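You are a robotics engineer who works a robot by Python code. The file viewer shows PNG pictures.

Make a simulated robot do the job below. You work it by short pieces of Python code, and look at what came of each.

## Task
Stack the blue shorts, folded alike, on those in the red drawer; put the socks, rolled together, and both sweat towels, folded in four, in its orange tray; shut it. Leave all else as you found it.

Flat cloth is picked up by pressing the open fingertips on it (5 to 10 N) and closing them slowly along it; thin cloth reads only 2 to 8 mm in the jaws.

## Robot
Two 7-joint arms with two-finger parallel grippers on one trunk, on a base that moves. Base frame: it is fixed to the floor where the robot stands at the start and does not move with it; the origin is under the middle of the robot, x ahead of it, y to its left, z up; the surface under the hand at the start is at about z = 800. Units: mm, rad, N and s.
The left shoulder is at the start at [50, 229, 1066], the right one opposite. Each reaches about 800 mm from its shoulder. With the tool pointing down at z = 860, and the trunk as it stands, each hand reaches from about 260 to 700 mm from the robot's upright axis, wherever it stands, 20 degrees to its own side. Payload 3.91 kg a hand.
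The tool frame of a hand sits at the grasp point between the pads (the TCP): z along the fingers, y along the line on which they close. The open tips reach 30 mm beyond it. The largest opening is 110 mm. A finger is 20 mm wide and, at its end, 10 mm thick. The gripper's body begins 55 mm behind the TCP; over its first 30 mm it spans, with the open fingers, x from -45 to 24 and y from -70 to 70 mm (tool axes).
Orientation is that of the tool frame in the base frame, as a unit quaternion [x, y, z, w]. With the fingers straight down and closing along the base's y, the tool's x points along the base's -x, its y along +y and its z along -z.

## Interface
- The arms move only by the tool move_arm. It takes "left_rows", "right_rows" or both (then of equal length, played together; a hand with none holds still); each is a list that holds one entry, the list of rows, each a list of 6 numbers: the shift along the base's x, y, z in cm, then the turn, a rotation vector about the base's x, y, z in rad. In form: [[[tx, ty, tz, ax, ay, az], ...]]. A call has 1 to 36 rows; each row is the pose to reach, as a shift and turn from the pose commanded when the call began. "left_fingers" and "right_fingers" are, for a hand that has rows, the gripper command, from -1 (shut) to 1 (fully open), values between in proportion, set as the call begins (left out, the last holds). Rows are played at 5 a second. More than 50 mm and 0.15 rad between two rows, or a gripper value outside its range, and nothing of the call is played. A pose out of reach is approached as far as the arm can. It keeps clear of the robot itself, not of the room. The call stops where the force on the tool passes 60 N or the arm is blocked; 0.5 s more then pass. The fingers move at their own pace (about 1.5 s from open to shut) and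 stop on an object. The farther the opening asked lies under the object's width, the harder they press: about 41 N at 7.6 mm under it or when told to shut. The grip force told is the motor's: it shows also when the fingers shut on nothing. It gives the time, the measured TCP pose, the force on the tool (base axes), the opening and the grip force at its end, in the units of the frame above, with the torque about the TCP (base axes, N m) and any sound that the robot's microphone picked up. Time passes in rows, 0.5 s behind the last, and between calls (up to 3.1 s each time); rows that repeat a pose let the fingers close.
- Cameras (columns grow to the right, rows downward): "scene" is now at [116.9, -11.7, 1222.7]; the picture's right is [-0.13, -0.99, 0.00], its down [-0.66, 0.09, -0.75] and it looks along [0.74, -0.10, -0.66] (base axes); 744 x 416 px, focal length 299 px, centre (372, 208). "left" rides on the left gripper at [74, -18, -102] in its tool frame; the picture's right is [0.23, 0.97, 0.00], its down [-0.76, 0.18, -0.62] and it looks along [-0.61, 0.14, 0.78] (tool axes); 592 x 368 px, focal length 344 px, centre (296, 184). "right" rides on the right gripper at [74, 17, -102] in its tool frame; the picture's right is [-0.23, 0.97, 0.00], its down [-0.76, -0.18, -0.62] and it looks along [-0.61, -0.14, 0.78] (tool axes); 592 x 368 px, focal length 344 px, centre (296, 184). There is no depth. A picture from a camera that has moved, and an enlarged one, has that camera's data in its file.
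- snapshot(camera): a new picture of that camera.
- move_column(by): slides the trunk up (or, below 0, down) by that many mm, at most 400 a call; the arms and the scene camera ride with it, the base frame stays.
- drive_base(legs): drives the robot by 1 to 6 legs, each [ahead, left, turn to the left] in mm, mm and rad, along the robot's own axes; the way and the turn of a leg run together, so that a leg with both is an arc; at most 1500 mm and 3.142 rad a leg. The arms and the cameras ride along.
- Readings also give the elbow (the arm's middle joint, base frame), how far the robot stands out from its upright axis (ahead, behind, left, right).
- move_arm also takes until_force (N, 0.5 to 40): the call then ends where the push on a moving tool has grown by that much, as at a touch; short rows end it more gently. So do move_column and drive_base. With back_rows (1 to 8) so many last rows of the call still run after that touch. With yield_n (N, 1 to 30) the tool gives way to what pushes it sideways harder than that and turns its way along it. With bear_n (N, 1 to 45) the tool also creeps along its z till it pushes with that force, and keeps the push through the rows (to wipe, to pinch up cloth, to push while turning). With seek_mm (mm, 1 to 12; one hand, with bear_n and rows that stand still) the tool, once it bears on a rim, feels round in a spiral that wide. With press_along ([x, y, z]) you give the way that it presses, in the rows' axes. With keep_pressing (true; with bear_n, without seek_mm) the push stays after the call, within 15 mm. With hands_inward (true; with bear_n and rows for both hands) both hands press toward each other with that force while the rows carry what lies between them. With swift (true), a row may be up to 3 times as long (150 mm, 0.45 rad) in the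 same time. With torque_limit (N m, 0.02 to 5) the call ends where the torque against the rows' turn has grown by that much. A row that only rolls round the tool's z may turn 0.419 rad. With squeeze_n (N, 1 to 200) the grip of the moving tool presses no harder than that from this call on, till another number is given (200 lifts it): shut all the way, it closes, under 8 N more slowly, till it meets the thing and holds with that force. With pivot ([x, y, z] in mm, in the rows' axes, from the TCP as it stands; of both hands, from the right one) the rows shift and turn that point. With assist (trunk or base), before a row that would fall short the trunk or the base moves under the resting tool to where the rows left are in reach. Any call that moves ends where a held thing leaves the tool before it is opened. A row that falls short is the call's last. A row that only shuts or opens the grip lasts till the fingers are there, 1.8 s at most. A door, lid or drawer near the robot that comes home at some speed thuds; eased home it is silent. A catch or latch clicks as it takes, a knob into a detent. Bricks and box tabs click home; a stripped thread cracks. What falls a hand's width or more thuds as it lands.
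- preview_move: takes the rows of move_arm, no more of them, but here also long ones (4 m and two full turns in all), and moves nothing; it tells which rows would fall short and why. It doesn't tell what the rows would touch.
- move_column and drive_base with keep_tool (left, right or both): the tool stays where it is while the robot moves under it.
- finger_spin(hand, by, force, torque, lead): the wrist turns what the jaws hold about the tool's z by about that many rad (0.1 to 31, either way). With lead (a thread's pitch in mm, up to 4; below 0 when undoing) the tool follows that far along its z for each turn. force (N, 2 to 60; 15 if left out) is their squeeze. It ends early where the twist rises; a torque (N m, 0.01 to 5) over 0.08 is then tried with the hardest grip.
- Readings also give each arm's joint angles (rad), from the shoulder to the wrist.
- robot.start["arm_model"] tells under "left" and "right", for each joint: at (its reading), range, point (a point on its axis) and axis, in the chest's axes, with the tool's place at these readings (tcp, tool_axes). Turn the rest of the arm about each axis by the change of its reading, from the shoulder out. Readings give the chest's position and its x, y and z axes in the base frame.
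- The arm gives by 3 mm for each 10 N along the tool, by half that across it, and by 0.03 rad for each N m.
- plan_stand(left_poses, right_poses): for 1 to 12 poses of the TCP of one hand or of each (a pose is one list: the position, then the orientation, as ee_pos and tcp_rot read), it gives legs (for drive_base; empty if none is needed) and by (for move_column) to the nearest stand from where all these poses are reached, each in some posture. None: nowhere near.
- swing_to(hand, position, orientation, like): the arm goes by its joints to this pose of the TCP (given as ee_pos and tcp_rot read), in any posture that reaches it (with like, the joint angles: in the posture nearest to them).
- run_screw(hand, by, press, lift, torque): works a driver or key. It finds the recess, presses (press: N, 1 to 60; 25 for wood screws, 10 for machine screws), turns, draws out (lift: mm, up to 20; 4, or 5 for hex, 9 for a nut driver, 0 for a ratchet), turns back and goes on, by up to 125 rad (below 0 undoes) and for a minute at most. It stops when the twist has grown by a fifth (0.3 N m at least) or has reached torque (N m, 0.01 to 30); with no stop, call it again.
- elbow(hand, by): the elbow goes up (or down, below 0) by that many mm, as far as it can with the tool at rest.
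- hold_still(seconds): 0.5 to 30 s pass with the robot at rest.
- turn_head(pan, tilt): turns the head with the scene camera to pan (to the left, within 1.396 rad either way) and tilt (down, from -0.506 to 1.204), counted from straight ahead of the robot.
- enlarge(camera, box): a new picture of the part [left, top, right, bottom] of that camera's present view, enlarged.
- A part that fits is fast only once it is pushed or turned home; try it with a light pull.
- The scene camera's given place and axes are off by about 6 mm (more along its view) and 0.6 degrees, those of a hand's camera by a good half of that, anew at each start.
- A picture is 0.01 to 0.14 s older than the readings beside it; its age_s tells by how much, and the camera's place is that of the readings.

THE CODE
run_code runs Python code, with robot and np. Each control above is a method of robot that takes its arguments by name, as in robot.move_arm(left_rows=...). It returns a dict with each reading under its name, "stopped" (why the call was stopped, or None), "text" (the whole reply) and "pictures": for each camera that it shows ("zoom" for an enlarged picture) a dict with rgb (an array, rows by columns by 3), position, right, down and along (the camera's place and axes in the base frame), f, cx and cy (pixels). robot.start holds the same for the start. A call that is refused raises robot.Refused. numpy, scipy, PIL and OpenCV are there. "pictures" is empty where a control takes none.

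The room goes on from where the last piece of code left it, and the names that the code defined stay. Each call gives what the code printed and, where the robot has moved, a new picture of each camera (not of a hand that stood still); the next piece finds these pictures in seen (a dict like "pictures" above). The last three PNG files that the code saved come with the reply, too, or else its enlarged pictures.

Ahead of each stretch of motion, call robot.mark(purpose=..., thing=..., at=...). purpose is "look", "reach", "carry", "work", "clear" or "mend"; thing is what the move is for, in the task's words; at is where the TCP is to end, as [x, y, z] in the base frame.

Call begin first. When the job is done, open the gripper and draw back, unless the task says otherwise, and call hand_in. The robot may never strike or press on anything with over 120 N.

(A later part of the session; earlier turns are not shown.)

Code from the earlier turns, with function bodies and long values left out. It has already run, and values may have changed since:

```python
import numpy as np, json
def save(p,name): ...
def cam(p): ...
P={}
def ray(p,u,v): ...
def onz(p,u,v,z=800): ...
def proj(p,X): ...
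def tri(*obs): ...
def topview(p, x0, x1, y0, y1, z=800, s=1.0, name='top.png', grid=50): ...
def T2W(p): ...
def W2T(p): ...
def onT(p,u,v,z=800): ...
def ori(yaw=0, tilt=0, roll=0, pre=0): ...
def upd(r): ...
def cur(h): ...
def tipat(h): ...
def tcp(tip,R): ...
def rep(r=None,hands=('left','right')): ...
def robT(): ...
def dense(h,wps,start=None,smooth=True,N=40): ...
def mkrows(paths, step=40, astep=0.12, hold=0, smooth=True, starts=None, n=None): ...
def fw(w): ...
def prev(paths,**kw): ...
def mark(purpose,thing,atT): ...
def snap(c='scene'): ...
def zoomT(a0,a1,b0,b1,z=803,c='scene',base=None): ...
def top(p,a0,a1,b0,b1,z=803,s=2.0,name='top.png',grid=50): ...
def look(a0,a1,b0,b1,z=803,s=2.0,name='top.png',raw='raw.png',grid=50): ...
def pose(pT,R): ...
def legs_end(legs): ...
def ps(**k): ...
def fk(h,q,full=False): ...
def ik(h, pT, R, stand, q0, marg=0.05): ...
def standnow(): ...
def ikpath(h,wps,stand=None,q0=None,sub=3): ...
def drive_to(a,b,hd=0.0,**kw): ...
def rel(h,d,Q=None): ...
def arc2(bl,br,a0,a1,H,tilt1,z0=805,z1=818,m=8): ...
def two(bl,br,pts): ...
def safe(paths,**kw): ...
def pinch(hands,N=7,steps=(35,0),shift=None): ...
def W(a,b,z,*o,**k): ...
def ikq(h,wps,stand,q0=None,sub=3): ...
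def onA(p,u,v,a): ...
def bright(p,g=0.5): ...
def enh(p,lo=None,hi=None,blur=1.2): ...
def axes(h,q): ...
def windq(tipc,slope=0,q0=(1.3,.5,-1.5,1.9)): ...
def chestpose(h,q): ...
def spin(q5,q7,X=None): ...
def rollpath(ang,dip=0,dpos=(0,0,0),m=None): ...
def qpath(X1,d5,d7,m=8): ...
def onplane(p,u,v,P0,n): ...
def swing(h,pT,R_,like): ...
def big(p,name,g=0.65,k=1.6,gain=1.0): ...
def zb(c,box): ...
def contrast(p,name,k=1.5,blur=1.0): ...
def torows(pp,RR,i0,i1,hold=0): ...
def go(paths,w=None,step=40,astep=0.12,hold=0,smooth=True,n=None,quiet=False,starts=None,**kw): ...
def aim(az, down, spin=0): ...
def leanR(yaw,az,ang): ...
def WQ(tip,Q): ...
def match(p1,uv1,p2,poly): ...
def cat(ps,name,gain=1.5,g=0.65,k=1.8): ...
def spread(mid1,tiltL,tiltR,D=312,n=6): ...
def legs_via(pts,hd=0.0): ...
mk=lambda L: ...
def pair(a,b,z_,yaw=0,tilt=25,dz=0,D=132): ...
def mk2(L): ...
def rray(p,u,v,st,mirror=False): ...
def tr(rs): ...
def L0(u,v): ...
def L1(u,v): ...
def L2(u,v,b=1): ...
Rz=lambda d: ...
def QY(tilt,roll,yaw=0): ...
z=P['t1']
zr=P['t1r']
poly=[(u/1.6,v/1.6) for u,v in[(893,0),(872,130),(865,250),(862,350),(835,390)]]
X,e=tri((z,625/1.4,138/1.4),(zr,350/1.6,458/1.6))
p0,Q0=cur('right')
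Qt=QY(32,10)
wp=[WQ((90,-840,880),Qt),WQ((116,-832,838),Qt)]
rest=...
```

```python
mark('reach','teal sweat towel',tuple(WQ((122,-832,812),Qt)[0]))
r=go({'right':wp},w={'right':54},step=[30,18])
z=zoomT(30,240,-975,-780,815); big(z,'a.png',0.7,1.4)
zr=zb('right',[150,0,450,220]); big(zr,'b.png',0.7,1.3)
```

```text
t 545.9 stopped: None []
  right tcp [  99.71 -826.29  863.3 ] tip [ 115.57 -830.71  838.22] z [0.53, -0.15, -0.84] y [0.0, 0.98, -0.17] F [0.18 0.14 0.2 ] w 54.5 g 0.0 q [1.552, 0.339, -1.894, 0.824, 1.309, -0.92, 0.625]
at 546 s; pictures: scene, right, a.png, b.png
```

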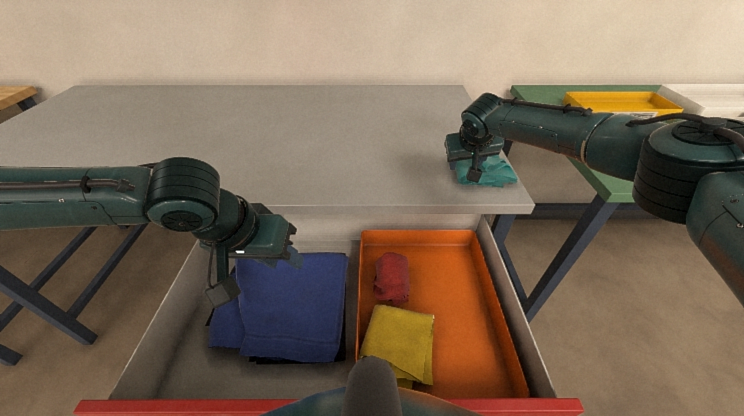

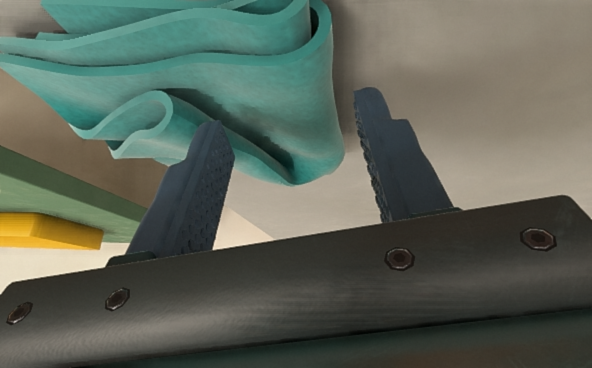

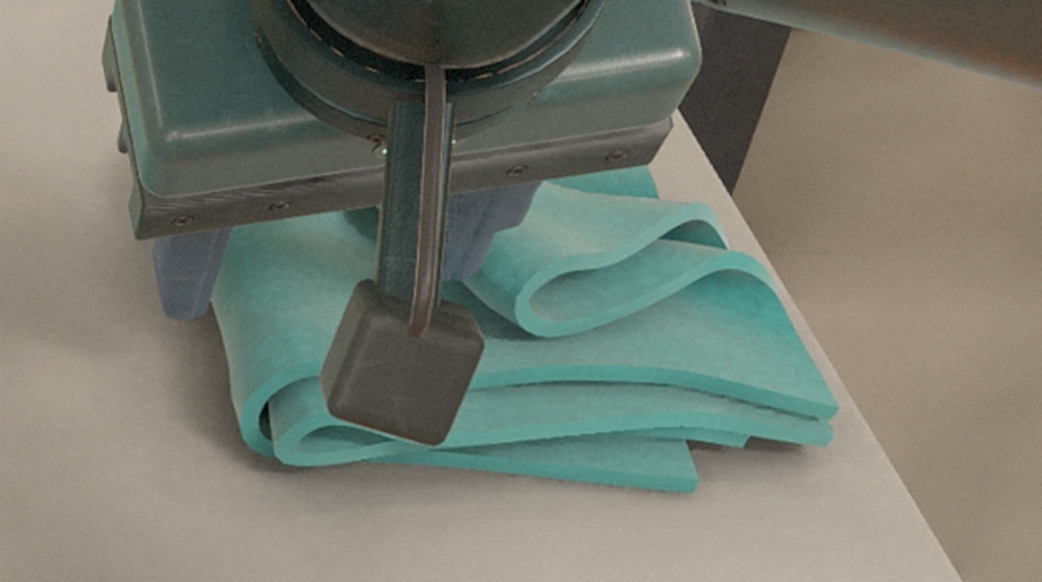

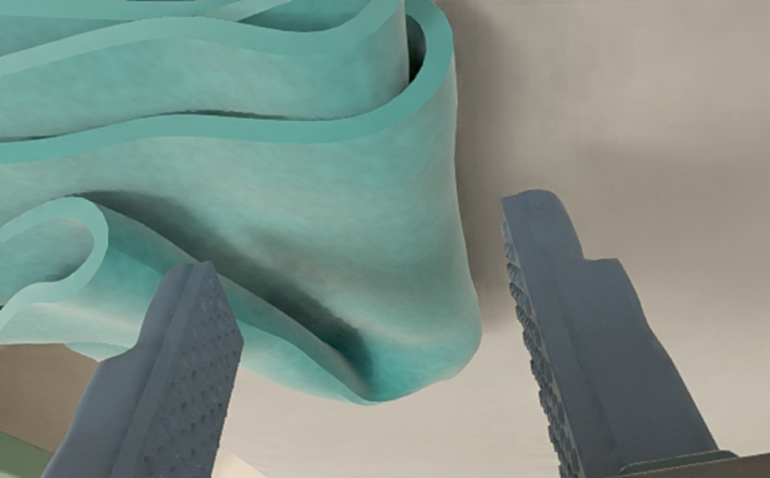

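```python
r=go({'right':[WQ((115,-831,822),Qt)]},step=10,quiet=True)
r=go({'right':[WQ((115,-831,816),Qt)]},step=6,hold=6,bear_n=8,press_along=[0,0,-1])
zr=zb('right',[150,0,450,220]); big(zr,'b.png',0.7,1.2)
r=go({'right':[rel('right',[0,0,0])]},w={'right':30},n=1,hold=2,bear_n=7,press_along=[0,0,-1],quiet=True)
r=go({'right':[rel('right',[0,0,0])]},w={'right':0},n=1,hold=3,bear_n=7,press_along=[0,0,-1])
z=zoomT(30,240,-975,-780,815); big(z,'a.png',0.7,1.3)
```

```text
t 548.4 stopped: None []
  right tcp [  99.03 -827.03  837.2 ] tip [ 115.05 -831.43  812.22] z [0.53, -0.15, -0.83] y [0.0, 0.98, -0.17] F [-0.88 -0.17  8.3 ] w 54.5 g 0.0 q [1.497, 0.323, -1.89, 0.787, 1.279, -0.876, 0.632]
t 551.5 stopped: None []
  right tcp [  99.19 -828.42  840.7 ] tip [ 115.23 -832.99  815.76] z [0.53, -0.15, -0.83] y [0.0, 0.98, -0.18] F [ 1.1  -2.03  6.7 ] w 11.8 g 37.9 q [1.504, 0.328, -1.888, 0.794, 1.272, -0.885, 0.639]
at 552 s; pictures: scene, right, b.png, a.png
```

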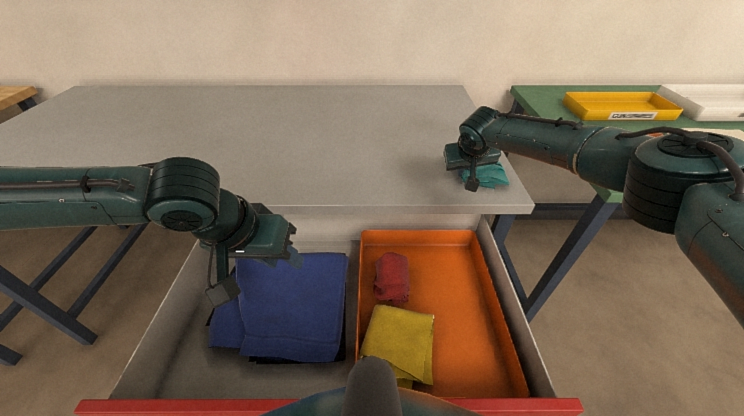

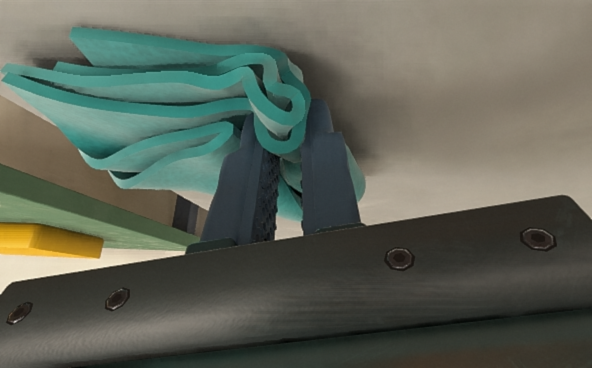

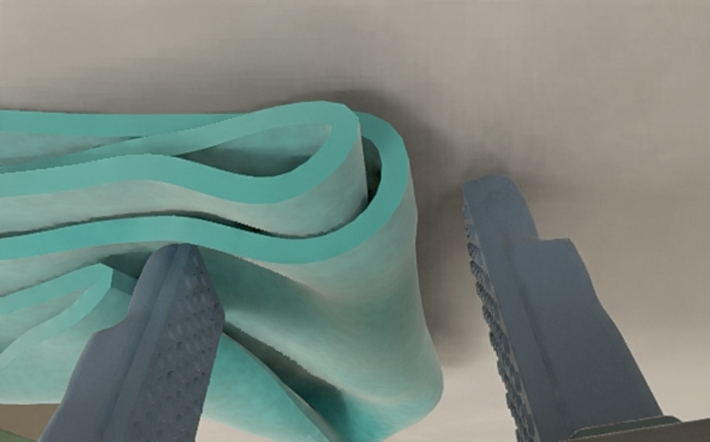

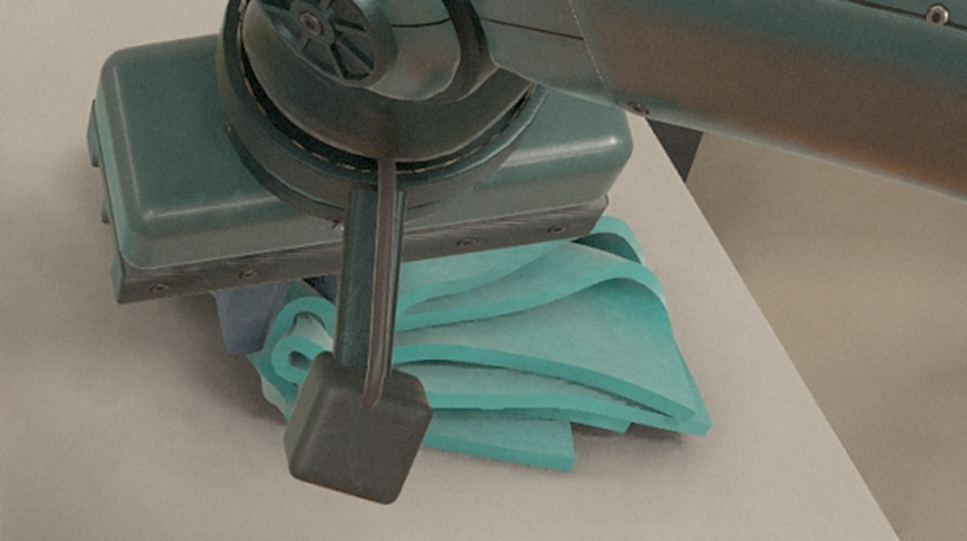

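```python
mark('carry','teal sweat towel',(-100,-711,675))
wp=[WQ((113,-836,850),Qt),WQ((70,-830,950),QY(28,-14))]
r=safe({'right':wp},step=[16,28])
z=zb('scene',[435,95,565,205]); big(z,'a.png',0.7,1.3)
```

```text
7 rows: every row is in reach
t 553.9 stopped: None []
  right tcp [  55.   -834.76  971.2 ] tip [  68.99 -828.11  945.51] z [0.47, 0.22, -0.86] y [-0.01, 0.97, 0.25] F [ 0.28  0.15 -0.5 ] w 11.0 g 33.5 q [1.658, 0.642, -1.635, 1.114, 1.625, -1.049, 0.527]
at 554 s; pictures: scene, right, a.png
```

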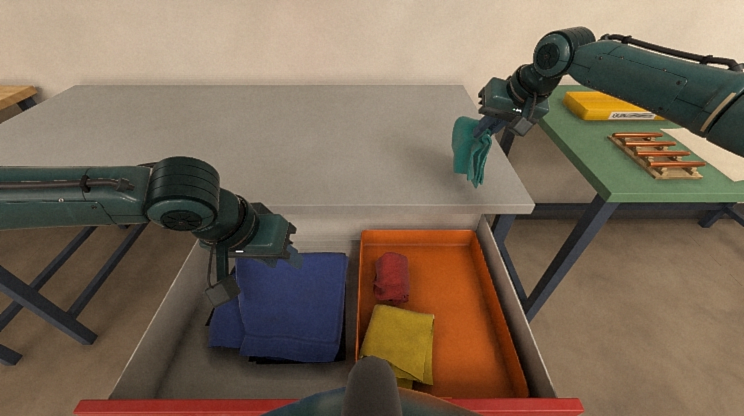

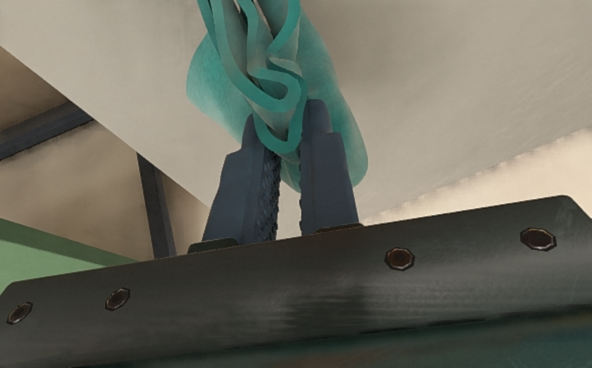

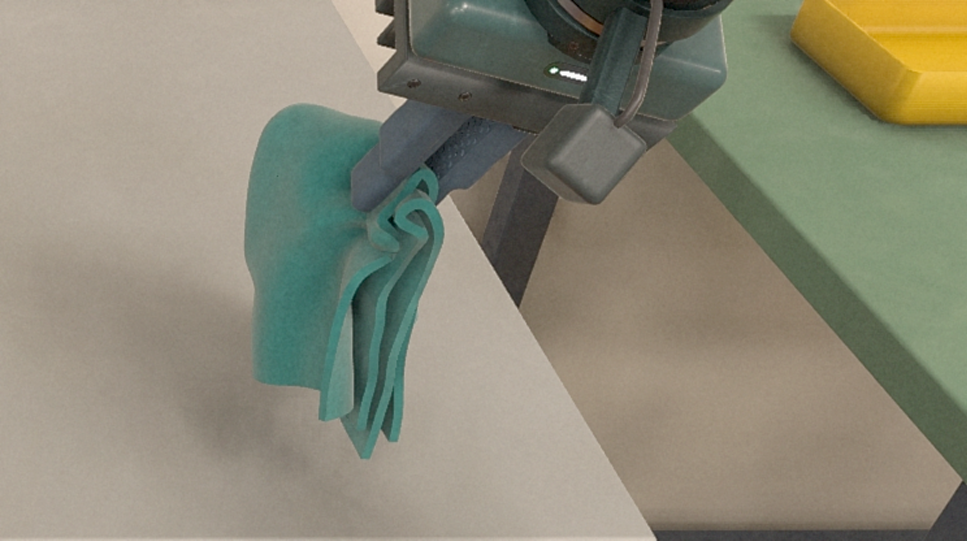

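```python
wp=[WQ((-70,-815,935),QY(30,8)),WQ((-140,-805,860),QY(31,34)),WQ((-134,-808,765),QY(32,56))]
r=safe({'right':wp},step=34,astep=0.13)
z=zoomT(-200,20,-890,-700,720); big(z,'a.png',0.7,1.3)
```

```text
11 rows: every row is in reach
t 557.7 stopped: None []
  right tcp [-149.61 -786.84  778.9 ] tip [-133.71 -807.87  764.58] z [0.53, -0.7, -0.48] y [0.0, 0.56, -0.83] F [ 0.31 -0.04 -0.2 ] w 10.5 g 32.4 q [1.485, 0.22, -2.288, 1.698, 0.789, -1.799, 1.445]
at 558 s; pictures: scene, right, a.png
```

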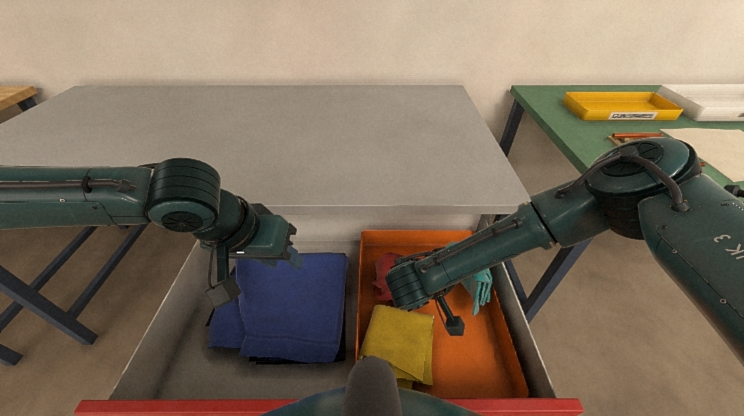

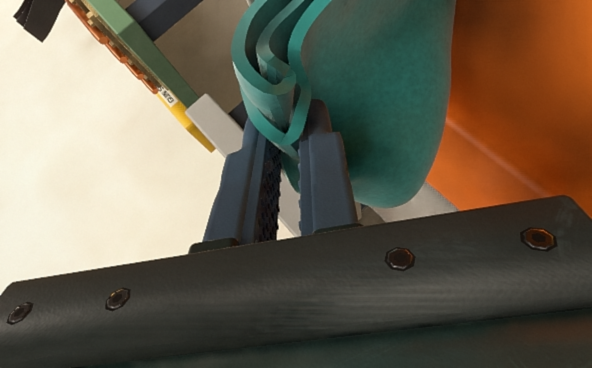

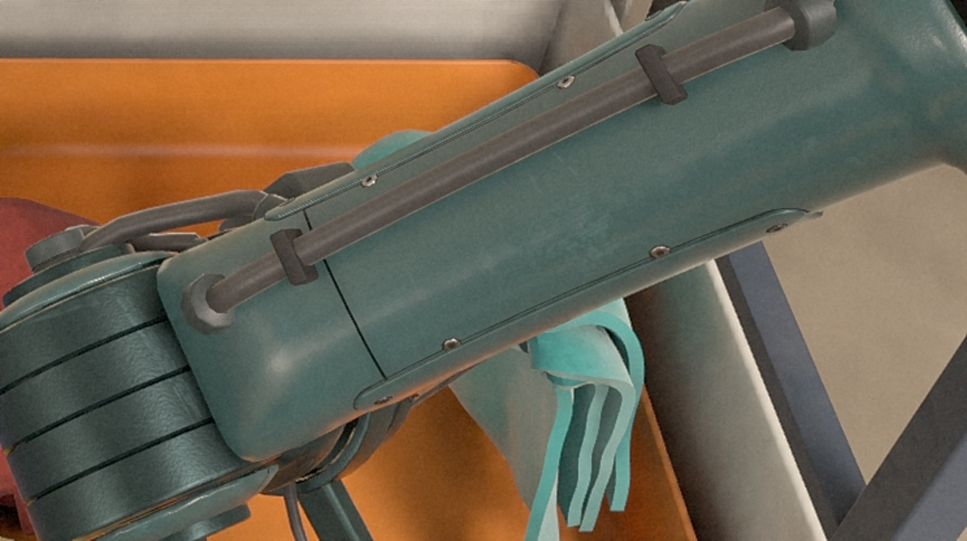

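```python
wp=[WQ((-132,-822,750),QY(33,60)),WQ((-128,-798,726),QY(33,60)),WQ((-124,-760,703),QY(33,52))]
r=safe({'right':wp},step=13,astep=0.1)
z=zoomT(-200,20,-890,-680,680); big(z,'a.png',0.7,1.3)
```

```text
8 rows: every row is in reach
t 560.7 stopped: None []
  right tcp [-140.08 -739.94  717.7 ] tip [-123.7  -759.87  702.38] z [0.55, -0.66, -0.51] y [-0.0, 0.61, -0.79] F [ 0.49  0.09 -0.3 ] w 10.5 g 32.0 q [1.335, 0.073, -2.285, 1.445, 0.757, -1.703, 1.452]
at 561 s; pictures: scene, right, a.png
```

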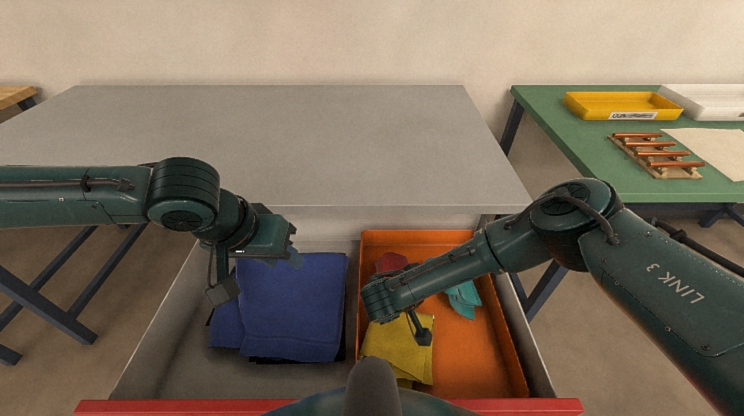

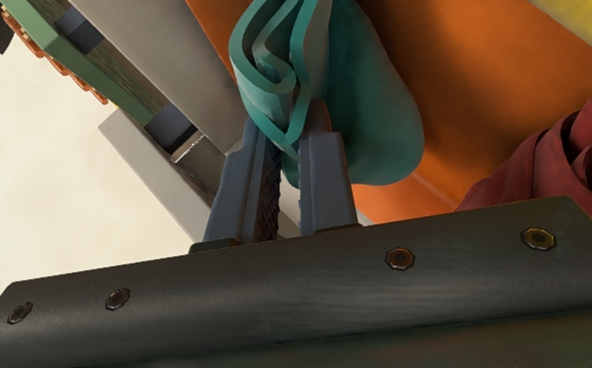

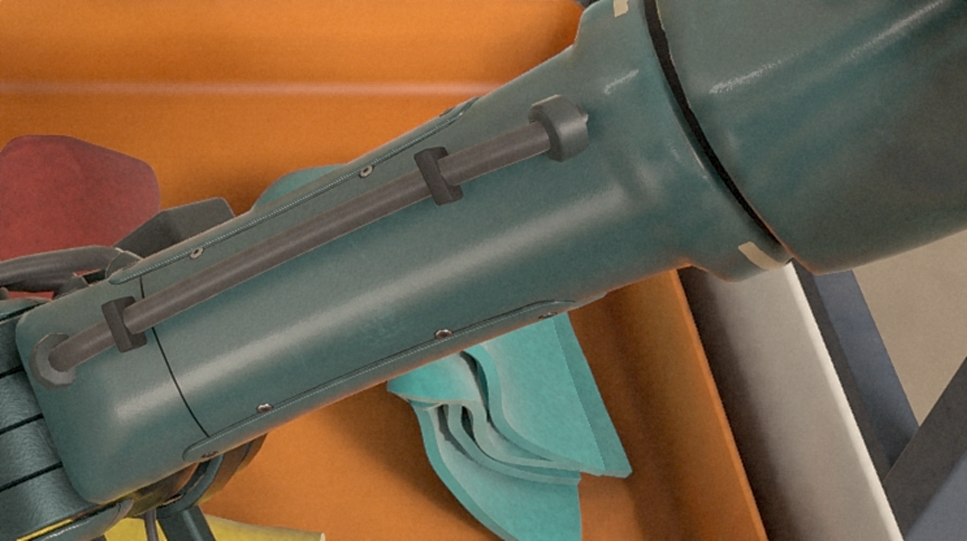

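```python
wp=[WQ((-121,-735,680),QY(32,38)),WQ((-119,-716,653),QY(32,22))]
r=safe({'right':wp},step=12,astep=0.1)
z=zoomT(-220,30,-890,-660,660); big(z,'a.png',0.7,1.3)
```

```text
6 rows: every row is in reach
t 562.4 stopped: None []
  right tcp [-135.44 -706.39  677.5 ] tip [-119.46 -715.8   653.92] z [0.53, -0.31, -0.79] y [-0.0, 0.93, -0.37] F [ 0.47 -0.32  0.9 ] w 10.0 g 31.0 q [1.279, 0.239, -2.147, 1.52, 0.635, -1.311, 1.637]
at 562 s; pictures: scene, right, a.png
```

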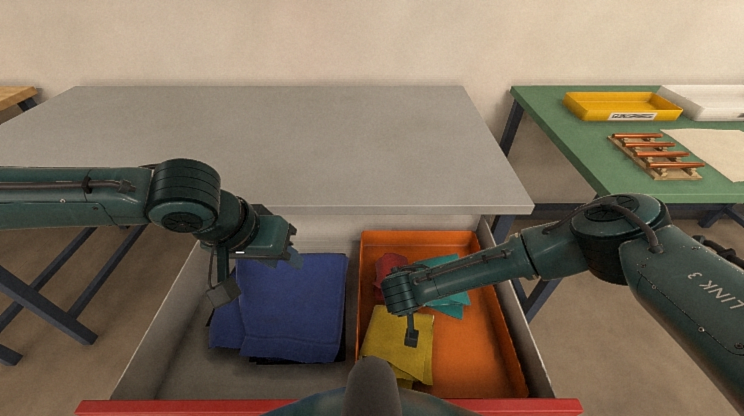

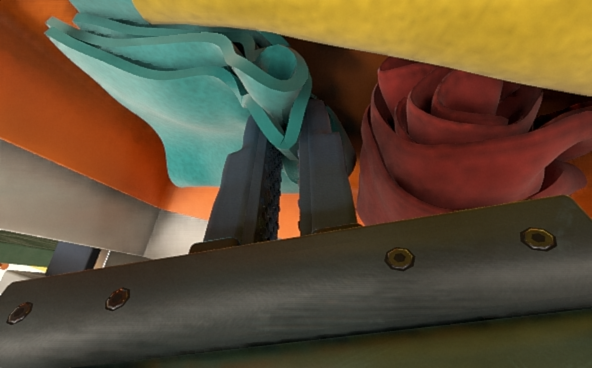

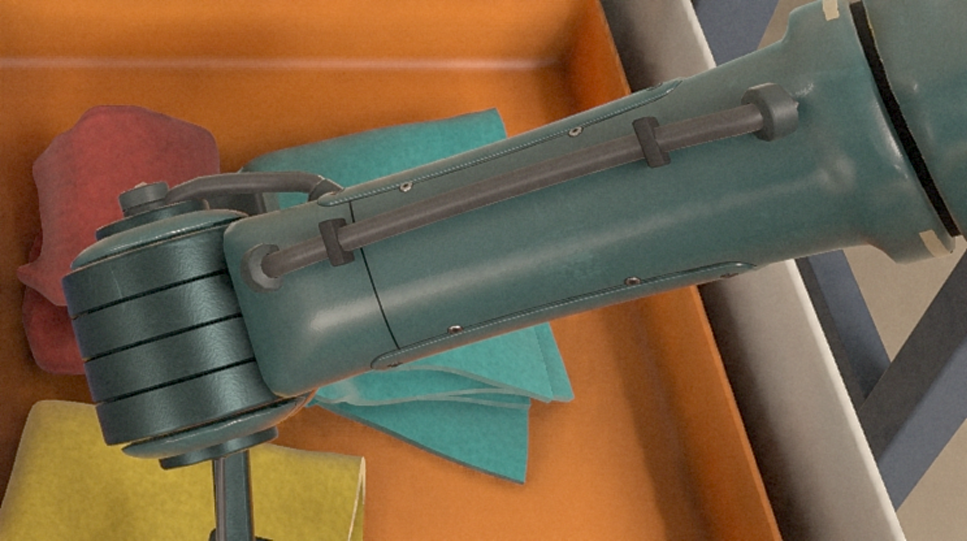

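```python
mark('clear','teal sweat towel',(-200,-900,880))
r=go({'right':[WQ((-120,-718,657),QY(32,22))]},w={'right':34},n=1,hold=1,quiet=True)
wp=[WQ((-138,-708,700),QY(30,20)),WQ((-175,-780,810),QY(24,8)),WQ((-200,-900,880),QY(20,-8))]
r=safe({'right':wp},step=[18,36,40])
z=zoomT(-220,30,-890,-660,660); big(z,'a.png',0.7,1.3); P['t5']=z
z=zoomT(-360,30,-890,-560,640); top(z,-360,30,-890,-560,640,2.2,'top.png',20)
```

```text
11 rows: every row is in reach
t 565.6 stopped: None []
  right tcp [-210.44 -904.02  908.5 ] tip [-199.95 -900.06  880.68] z [0.35, 0.13, -0.93] y [0.0, 0.99, 0.14] F [ 0.24  0.35 -0.3 ] w 34.0 g 0.0 q [1.775, 1.408, -1.869, 2.204, 1.367, -1.127, 0.866]
at 566 s; pictures: scene, right, a.png, top.png
```

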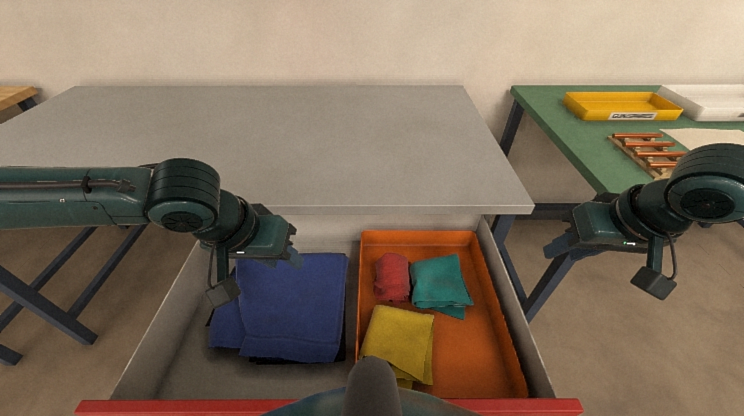

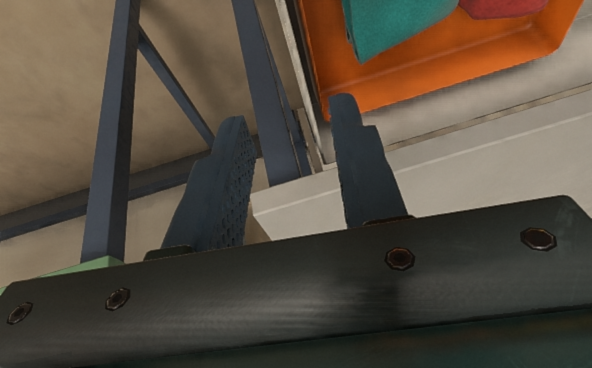

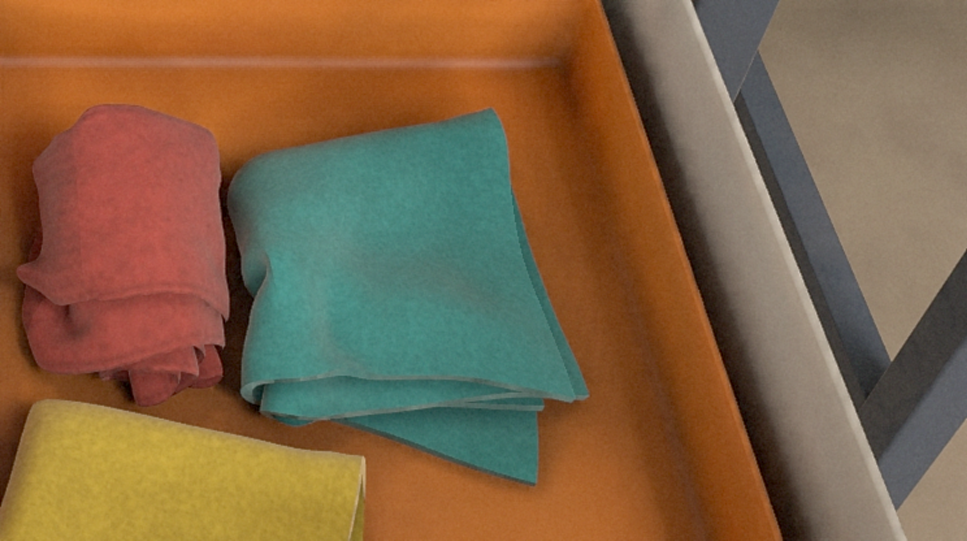

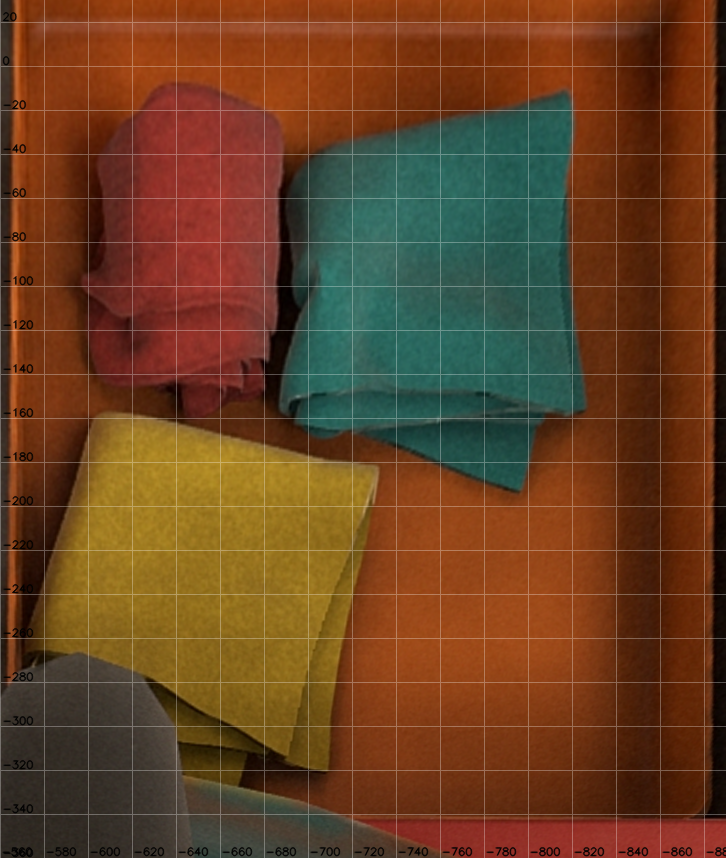

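```python
for st in[(-765,-660,0,1108),(-780,-680,0,1108)]:
    for pre in(0,-90):
        w_,m_,Q=ikq('left',[W(-410,-520,800,0,12,0,pre),W(-405,-530,738,0,15,0,pre),W(-250,-532,738,0,35,0,pre),W(-100,-534,738,0,55,0,pre),W(-18,-535,738,0,60,0,pre)],st); print(st,pre,round(w_,1),round(m_,2),np.round(Q[1],2),np.round(Q[-1],2))
mark('reach','red drawer',(-412,-530,765))
r=drive_to(-768,-665,0.0); rep(r)
p=snap('scene'); P['fin0']=p
z=look(-440,60,-920,-160,640,1.4,raw=None); big(z,'a.png',0.65,1.6); P['fin0z']=z
```

```text
(-765, -660, 0, 1108) 0 0.0 0.23 [ 1.45  0.66 -2.05  2.19  0.87 -1.22  1.73] [ 1.25  0.17 -1.98  0.79  0.22 -0.56  1.79]
(-765, -660, 0, 1108) -90 0.0 0.23 [ 1.62  0.58 -2.24  2.19  0.91 -1.09  0.28] [ 1.31  0.14 -2.16  0.79  0.28 -0.54  0.35]
(-780, -680, 0, 1108) 0 0.0 0.26 [ 1.47  0.73 -2.05  2.17  0.89 -1.18  1.65] [ 1.23  0.17 -1.95  0.68  0.25 -0.47  1.73]
(-780, -680, 0, 1108) -90 0.0 0.26 [ 1.63  0.65 -2.24  2.17  0.92 -1.06  0.18] [ 1.28  0.14 -2.12  0.68  0.29 -0.45  0.28]
leg [-148.28  -70.21    0.  ] -> (array([-769.84, -664.02]), np.float64(-0.006637449574250581)) None [430.0, 300.0, 530.0, 600.0]
t 567.2 stopped: None []
  left tcp [-360.68 -511.54  887.7 ] tip [-351.53 -518.42  859.97] z [0.3, -0.23, -0.92] y [0.17, 0.97, -0.18] F [ 0.49 -0.42  0.6 ] w 36.2 g 0.0 q [1.714, 0.955, -1.895, 2.234, 1.246, -1.049, 1.225]
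  right tcp [-359.86 -972.75  908.5 ] tip [-349.4  -968.92  880.64] z [0.35, 0.13, -0.93] y [0.01, 0.99, 0.14] F [ 0.29  0.06 -0.1 ] w 34.0 g 0.0 q [1.773, 1.405, -1.869, 2.204, 1.361, -1.131, 0.871]
at 567 s; pictures: scene, right, left, top.png, a.png
```

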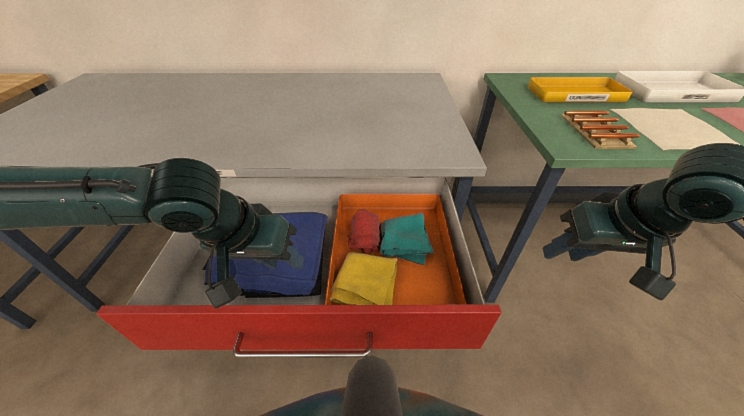

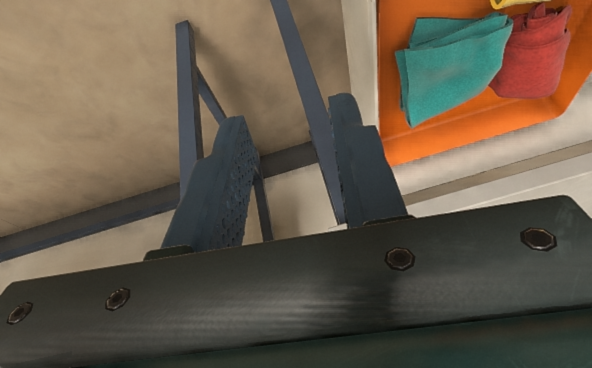

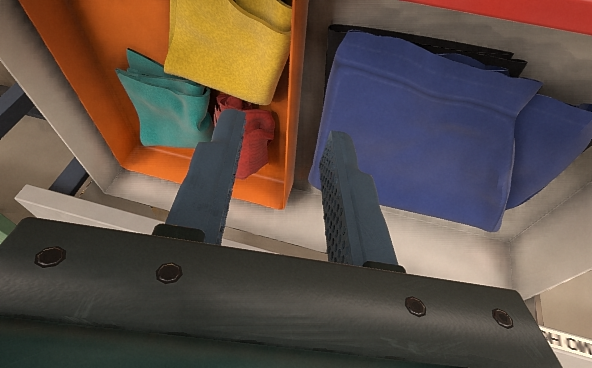

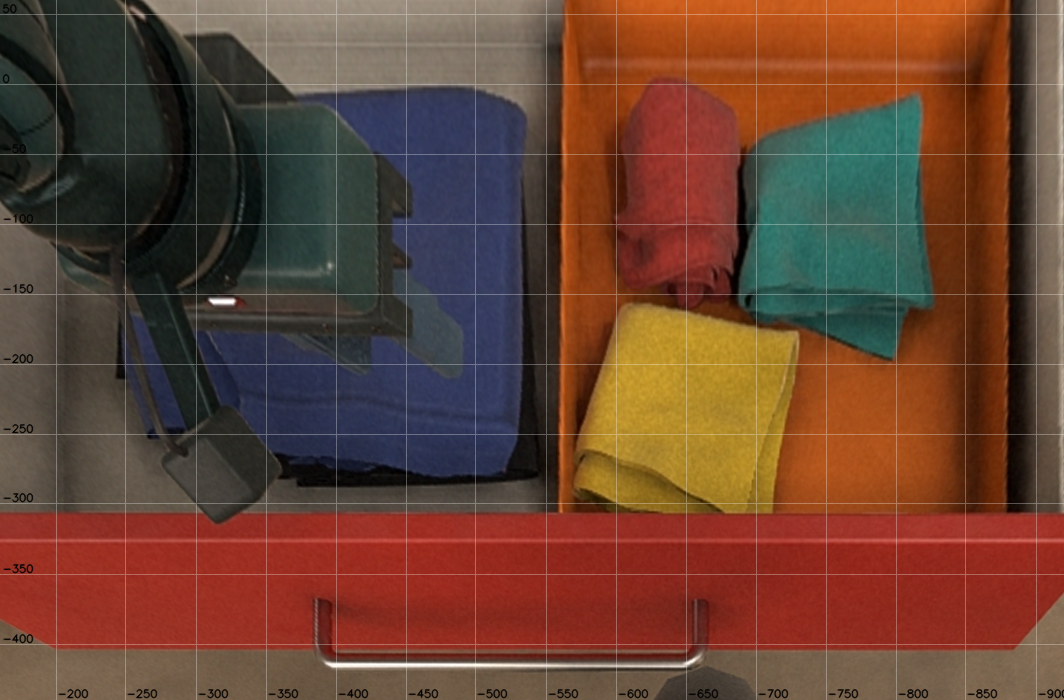

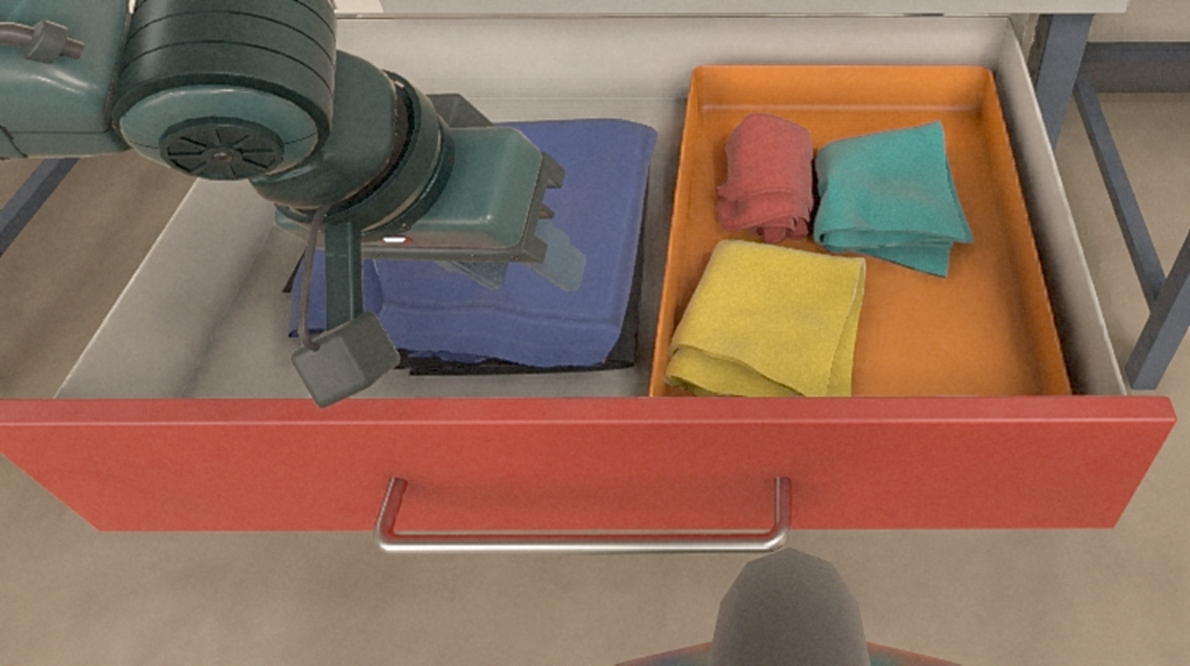

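```python
z=P['fin0z']; print(np.round(onT(z,600/1.6,422/1.6,760)),np.round(onT(z,600/1.6,398/1.6,760)),np.round(onT(z,600/1.6,529/1.6,611)))
zl=zb('left',[110,0,330,190]); big(zl,'a.png',0.7,1.4)
app=[W(-405,-526,815,-5,14),W(-420,-530,765,0,15),W(-416,-531,738,0,17)]
push=[W(-385,-531,738,0,20),W(-250,-532,738,0,36),W(-110,-534,738,0,54),W(-45,-535,738,0,59)]
r=prev({'left':app+push+[W(-14,-535,738,0,60)]})
```

```text
[-389. -552.  760.] [-374. -550.  760.] [-392. -531.  611.]
14 rows: every row is in reach
at 567 s; pictures: scene, a.png
```

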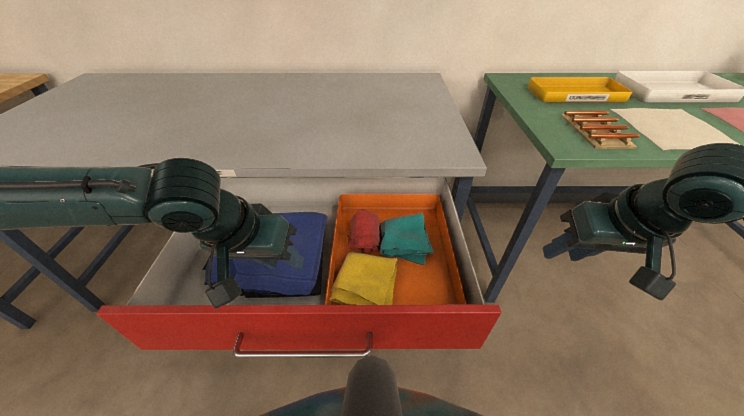

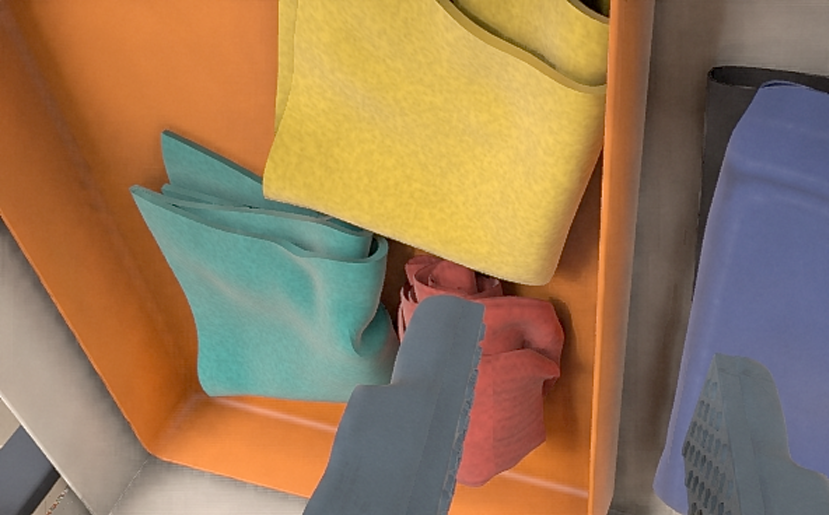

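```python
mark('reach','red drawer',tuple(app[-1][0]))
r=safe({'left':app},w={'left':12},step=[30,22,14])
z=zoomT(-440,60,-920,-160,640); big(z,'a.png',0.65,1.5)
```

```text
7 rows: every row is in reach
t 569.6 stopped: None []
  left tcp [-424.44 -531.16  766.  ] tip [-415.74 -531.1   737.29] z [0.29, 0.0, -0.96] y [-0.0, 1.0, 0.0] F [ 0.55 -0.2   0.1 ] w 12.2 g 0.1 q [1.45, 0.679, -2.07, 2.243, 0.805, -1.244, 1.789]
at 570 s; pictures: scene, left, a.png
```

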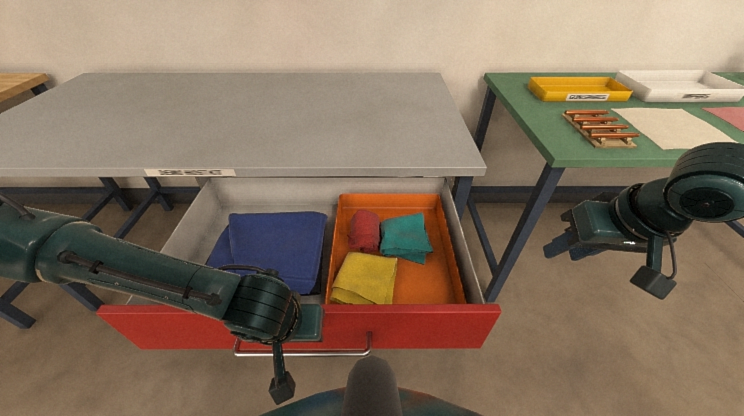

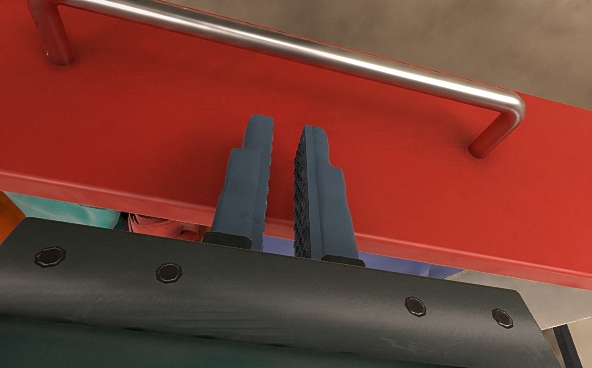

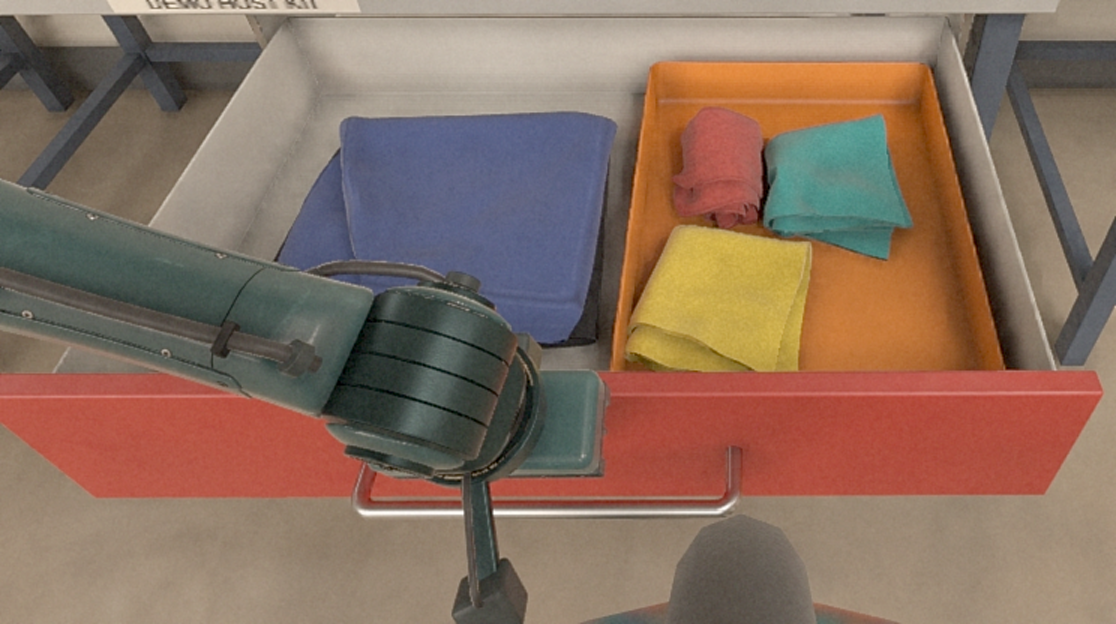

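```python
import inspect
print(tipat('left'), tipat('right'))
print(push)
from PIL import Image
r=robot.snapshot(camera='scene')
Image.fromarray(r['pictures']['scene']['rgb']).resize((1488,832),Image.LANCZOS).save('s_pre.png')
r=robot.snapshot(camera='left')
Image.fromarray(r['pictures']['left']['rgb']).resize((1184,736),Image.LANCZOS).save('l_pre.png')
```

```text
[-415.74 -531.1   737.29] [-349.77 -969.09  880.64]
[(array([-395.26, -531.  ,  766.19]), Rotation.from_matrix(array([[-0.94,  0.  ,  0.34],
                            [ 0.  ,  1.  ,  0.  ],
                            [-0.34,  0.  , -0.94]]))), (array([-267.63, -532.  ,  762.27]), Rotation.from_matrix(array([[-0.81,  0.  ,  0.59],
                            [ 0.  ,  1.  ,  0.  ],
                            [-0.59,  0.  , -0.81]]))), (array([-134.27, -534.  ,  755.63]), Rotation.from_matrix(array([[-0.59,  0.  ,  0.81],
                            [ 0.  ,  1.  ,  0.  ],
                            [-0.81,  0.  , -0.59]]))), (array([ -70.72, -535.  ,  753.45]), Rotation.from_matrix(array([[-0.52,  0.  ,  0.86],
                            [ 0.  ,  1.  ,  0.  ],
                            [-0.86,  0.  , -0.52]])))]
at 570 s; pictures: s_pre.png, l_pre.png
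```

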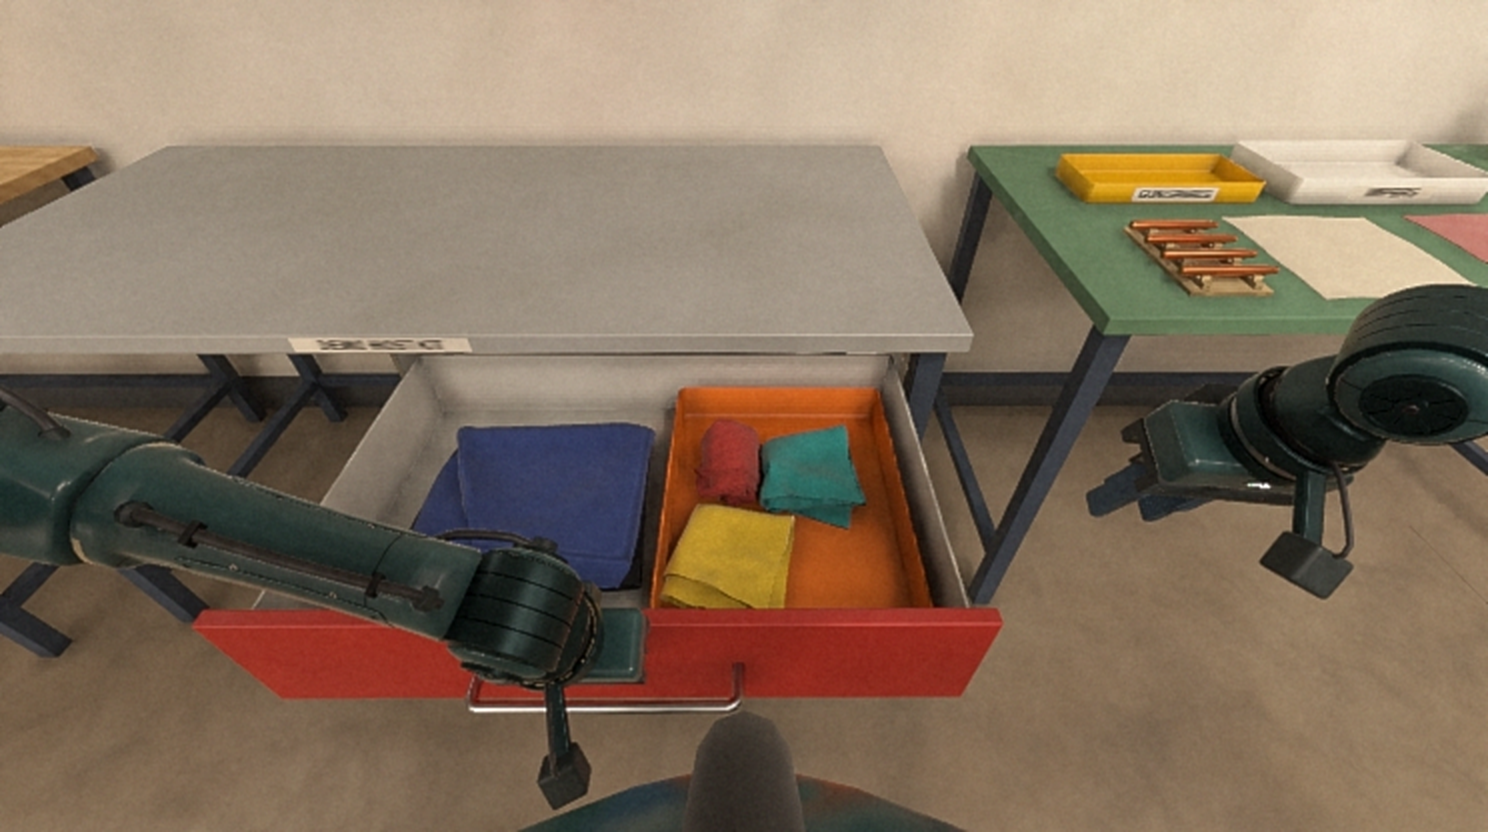

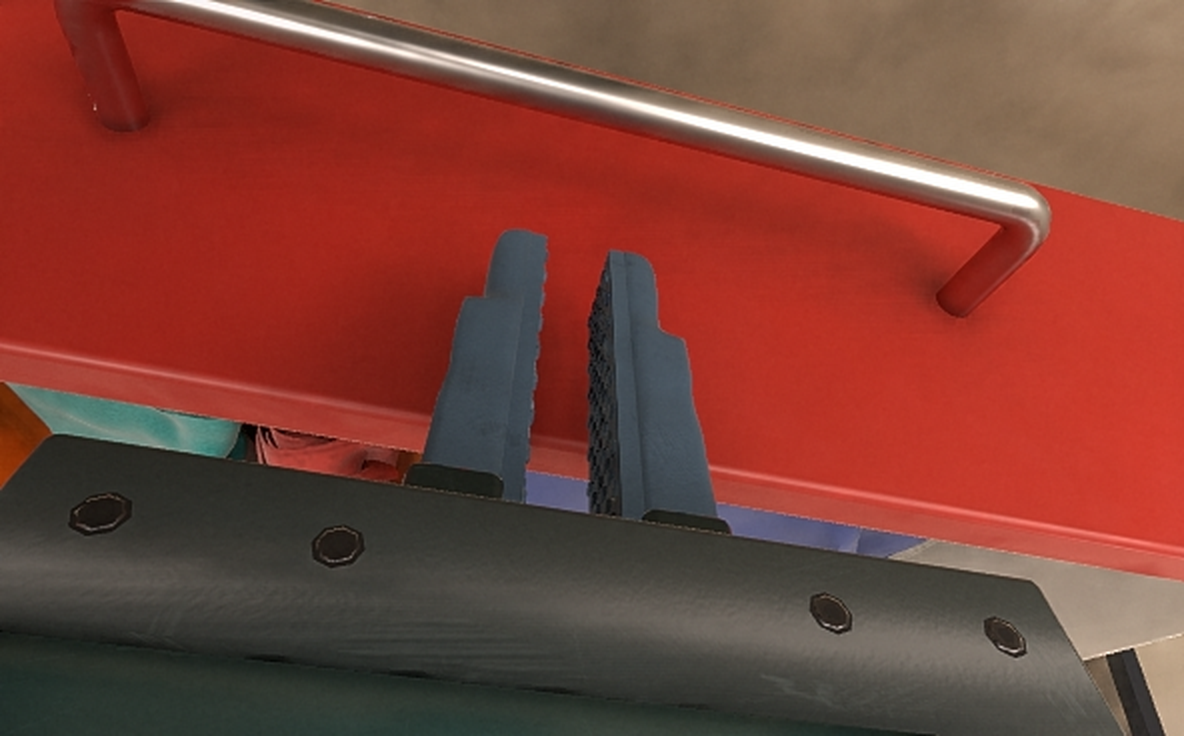

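```python
r=robot.enlarge(camera='scene',box=[170,180,490,320])
p=r['pictures']['zoom']
Image.fromarray(p['rgb']).resize((1488,int(1488*p['rgb'].shape[0]/p['rgb'].shape[1])),Image.LANCZOS).save('z_pre.png')
```

```text
at 570 s; pictures: z_pre.png
```

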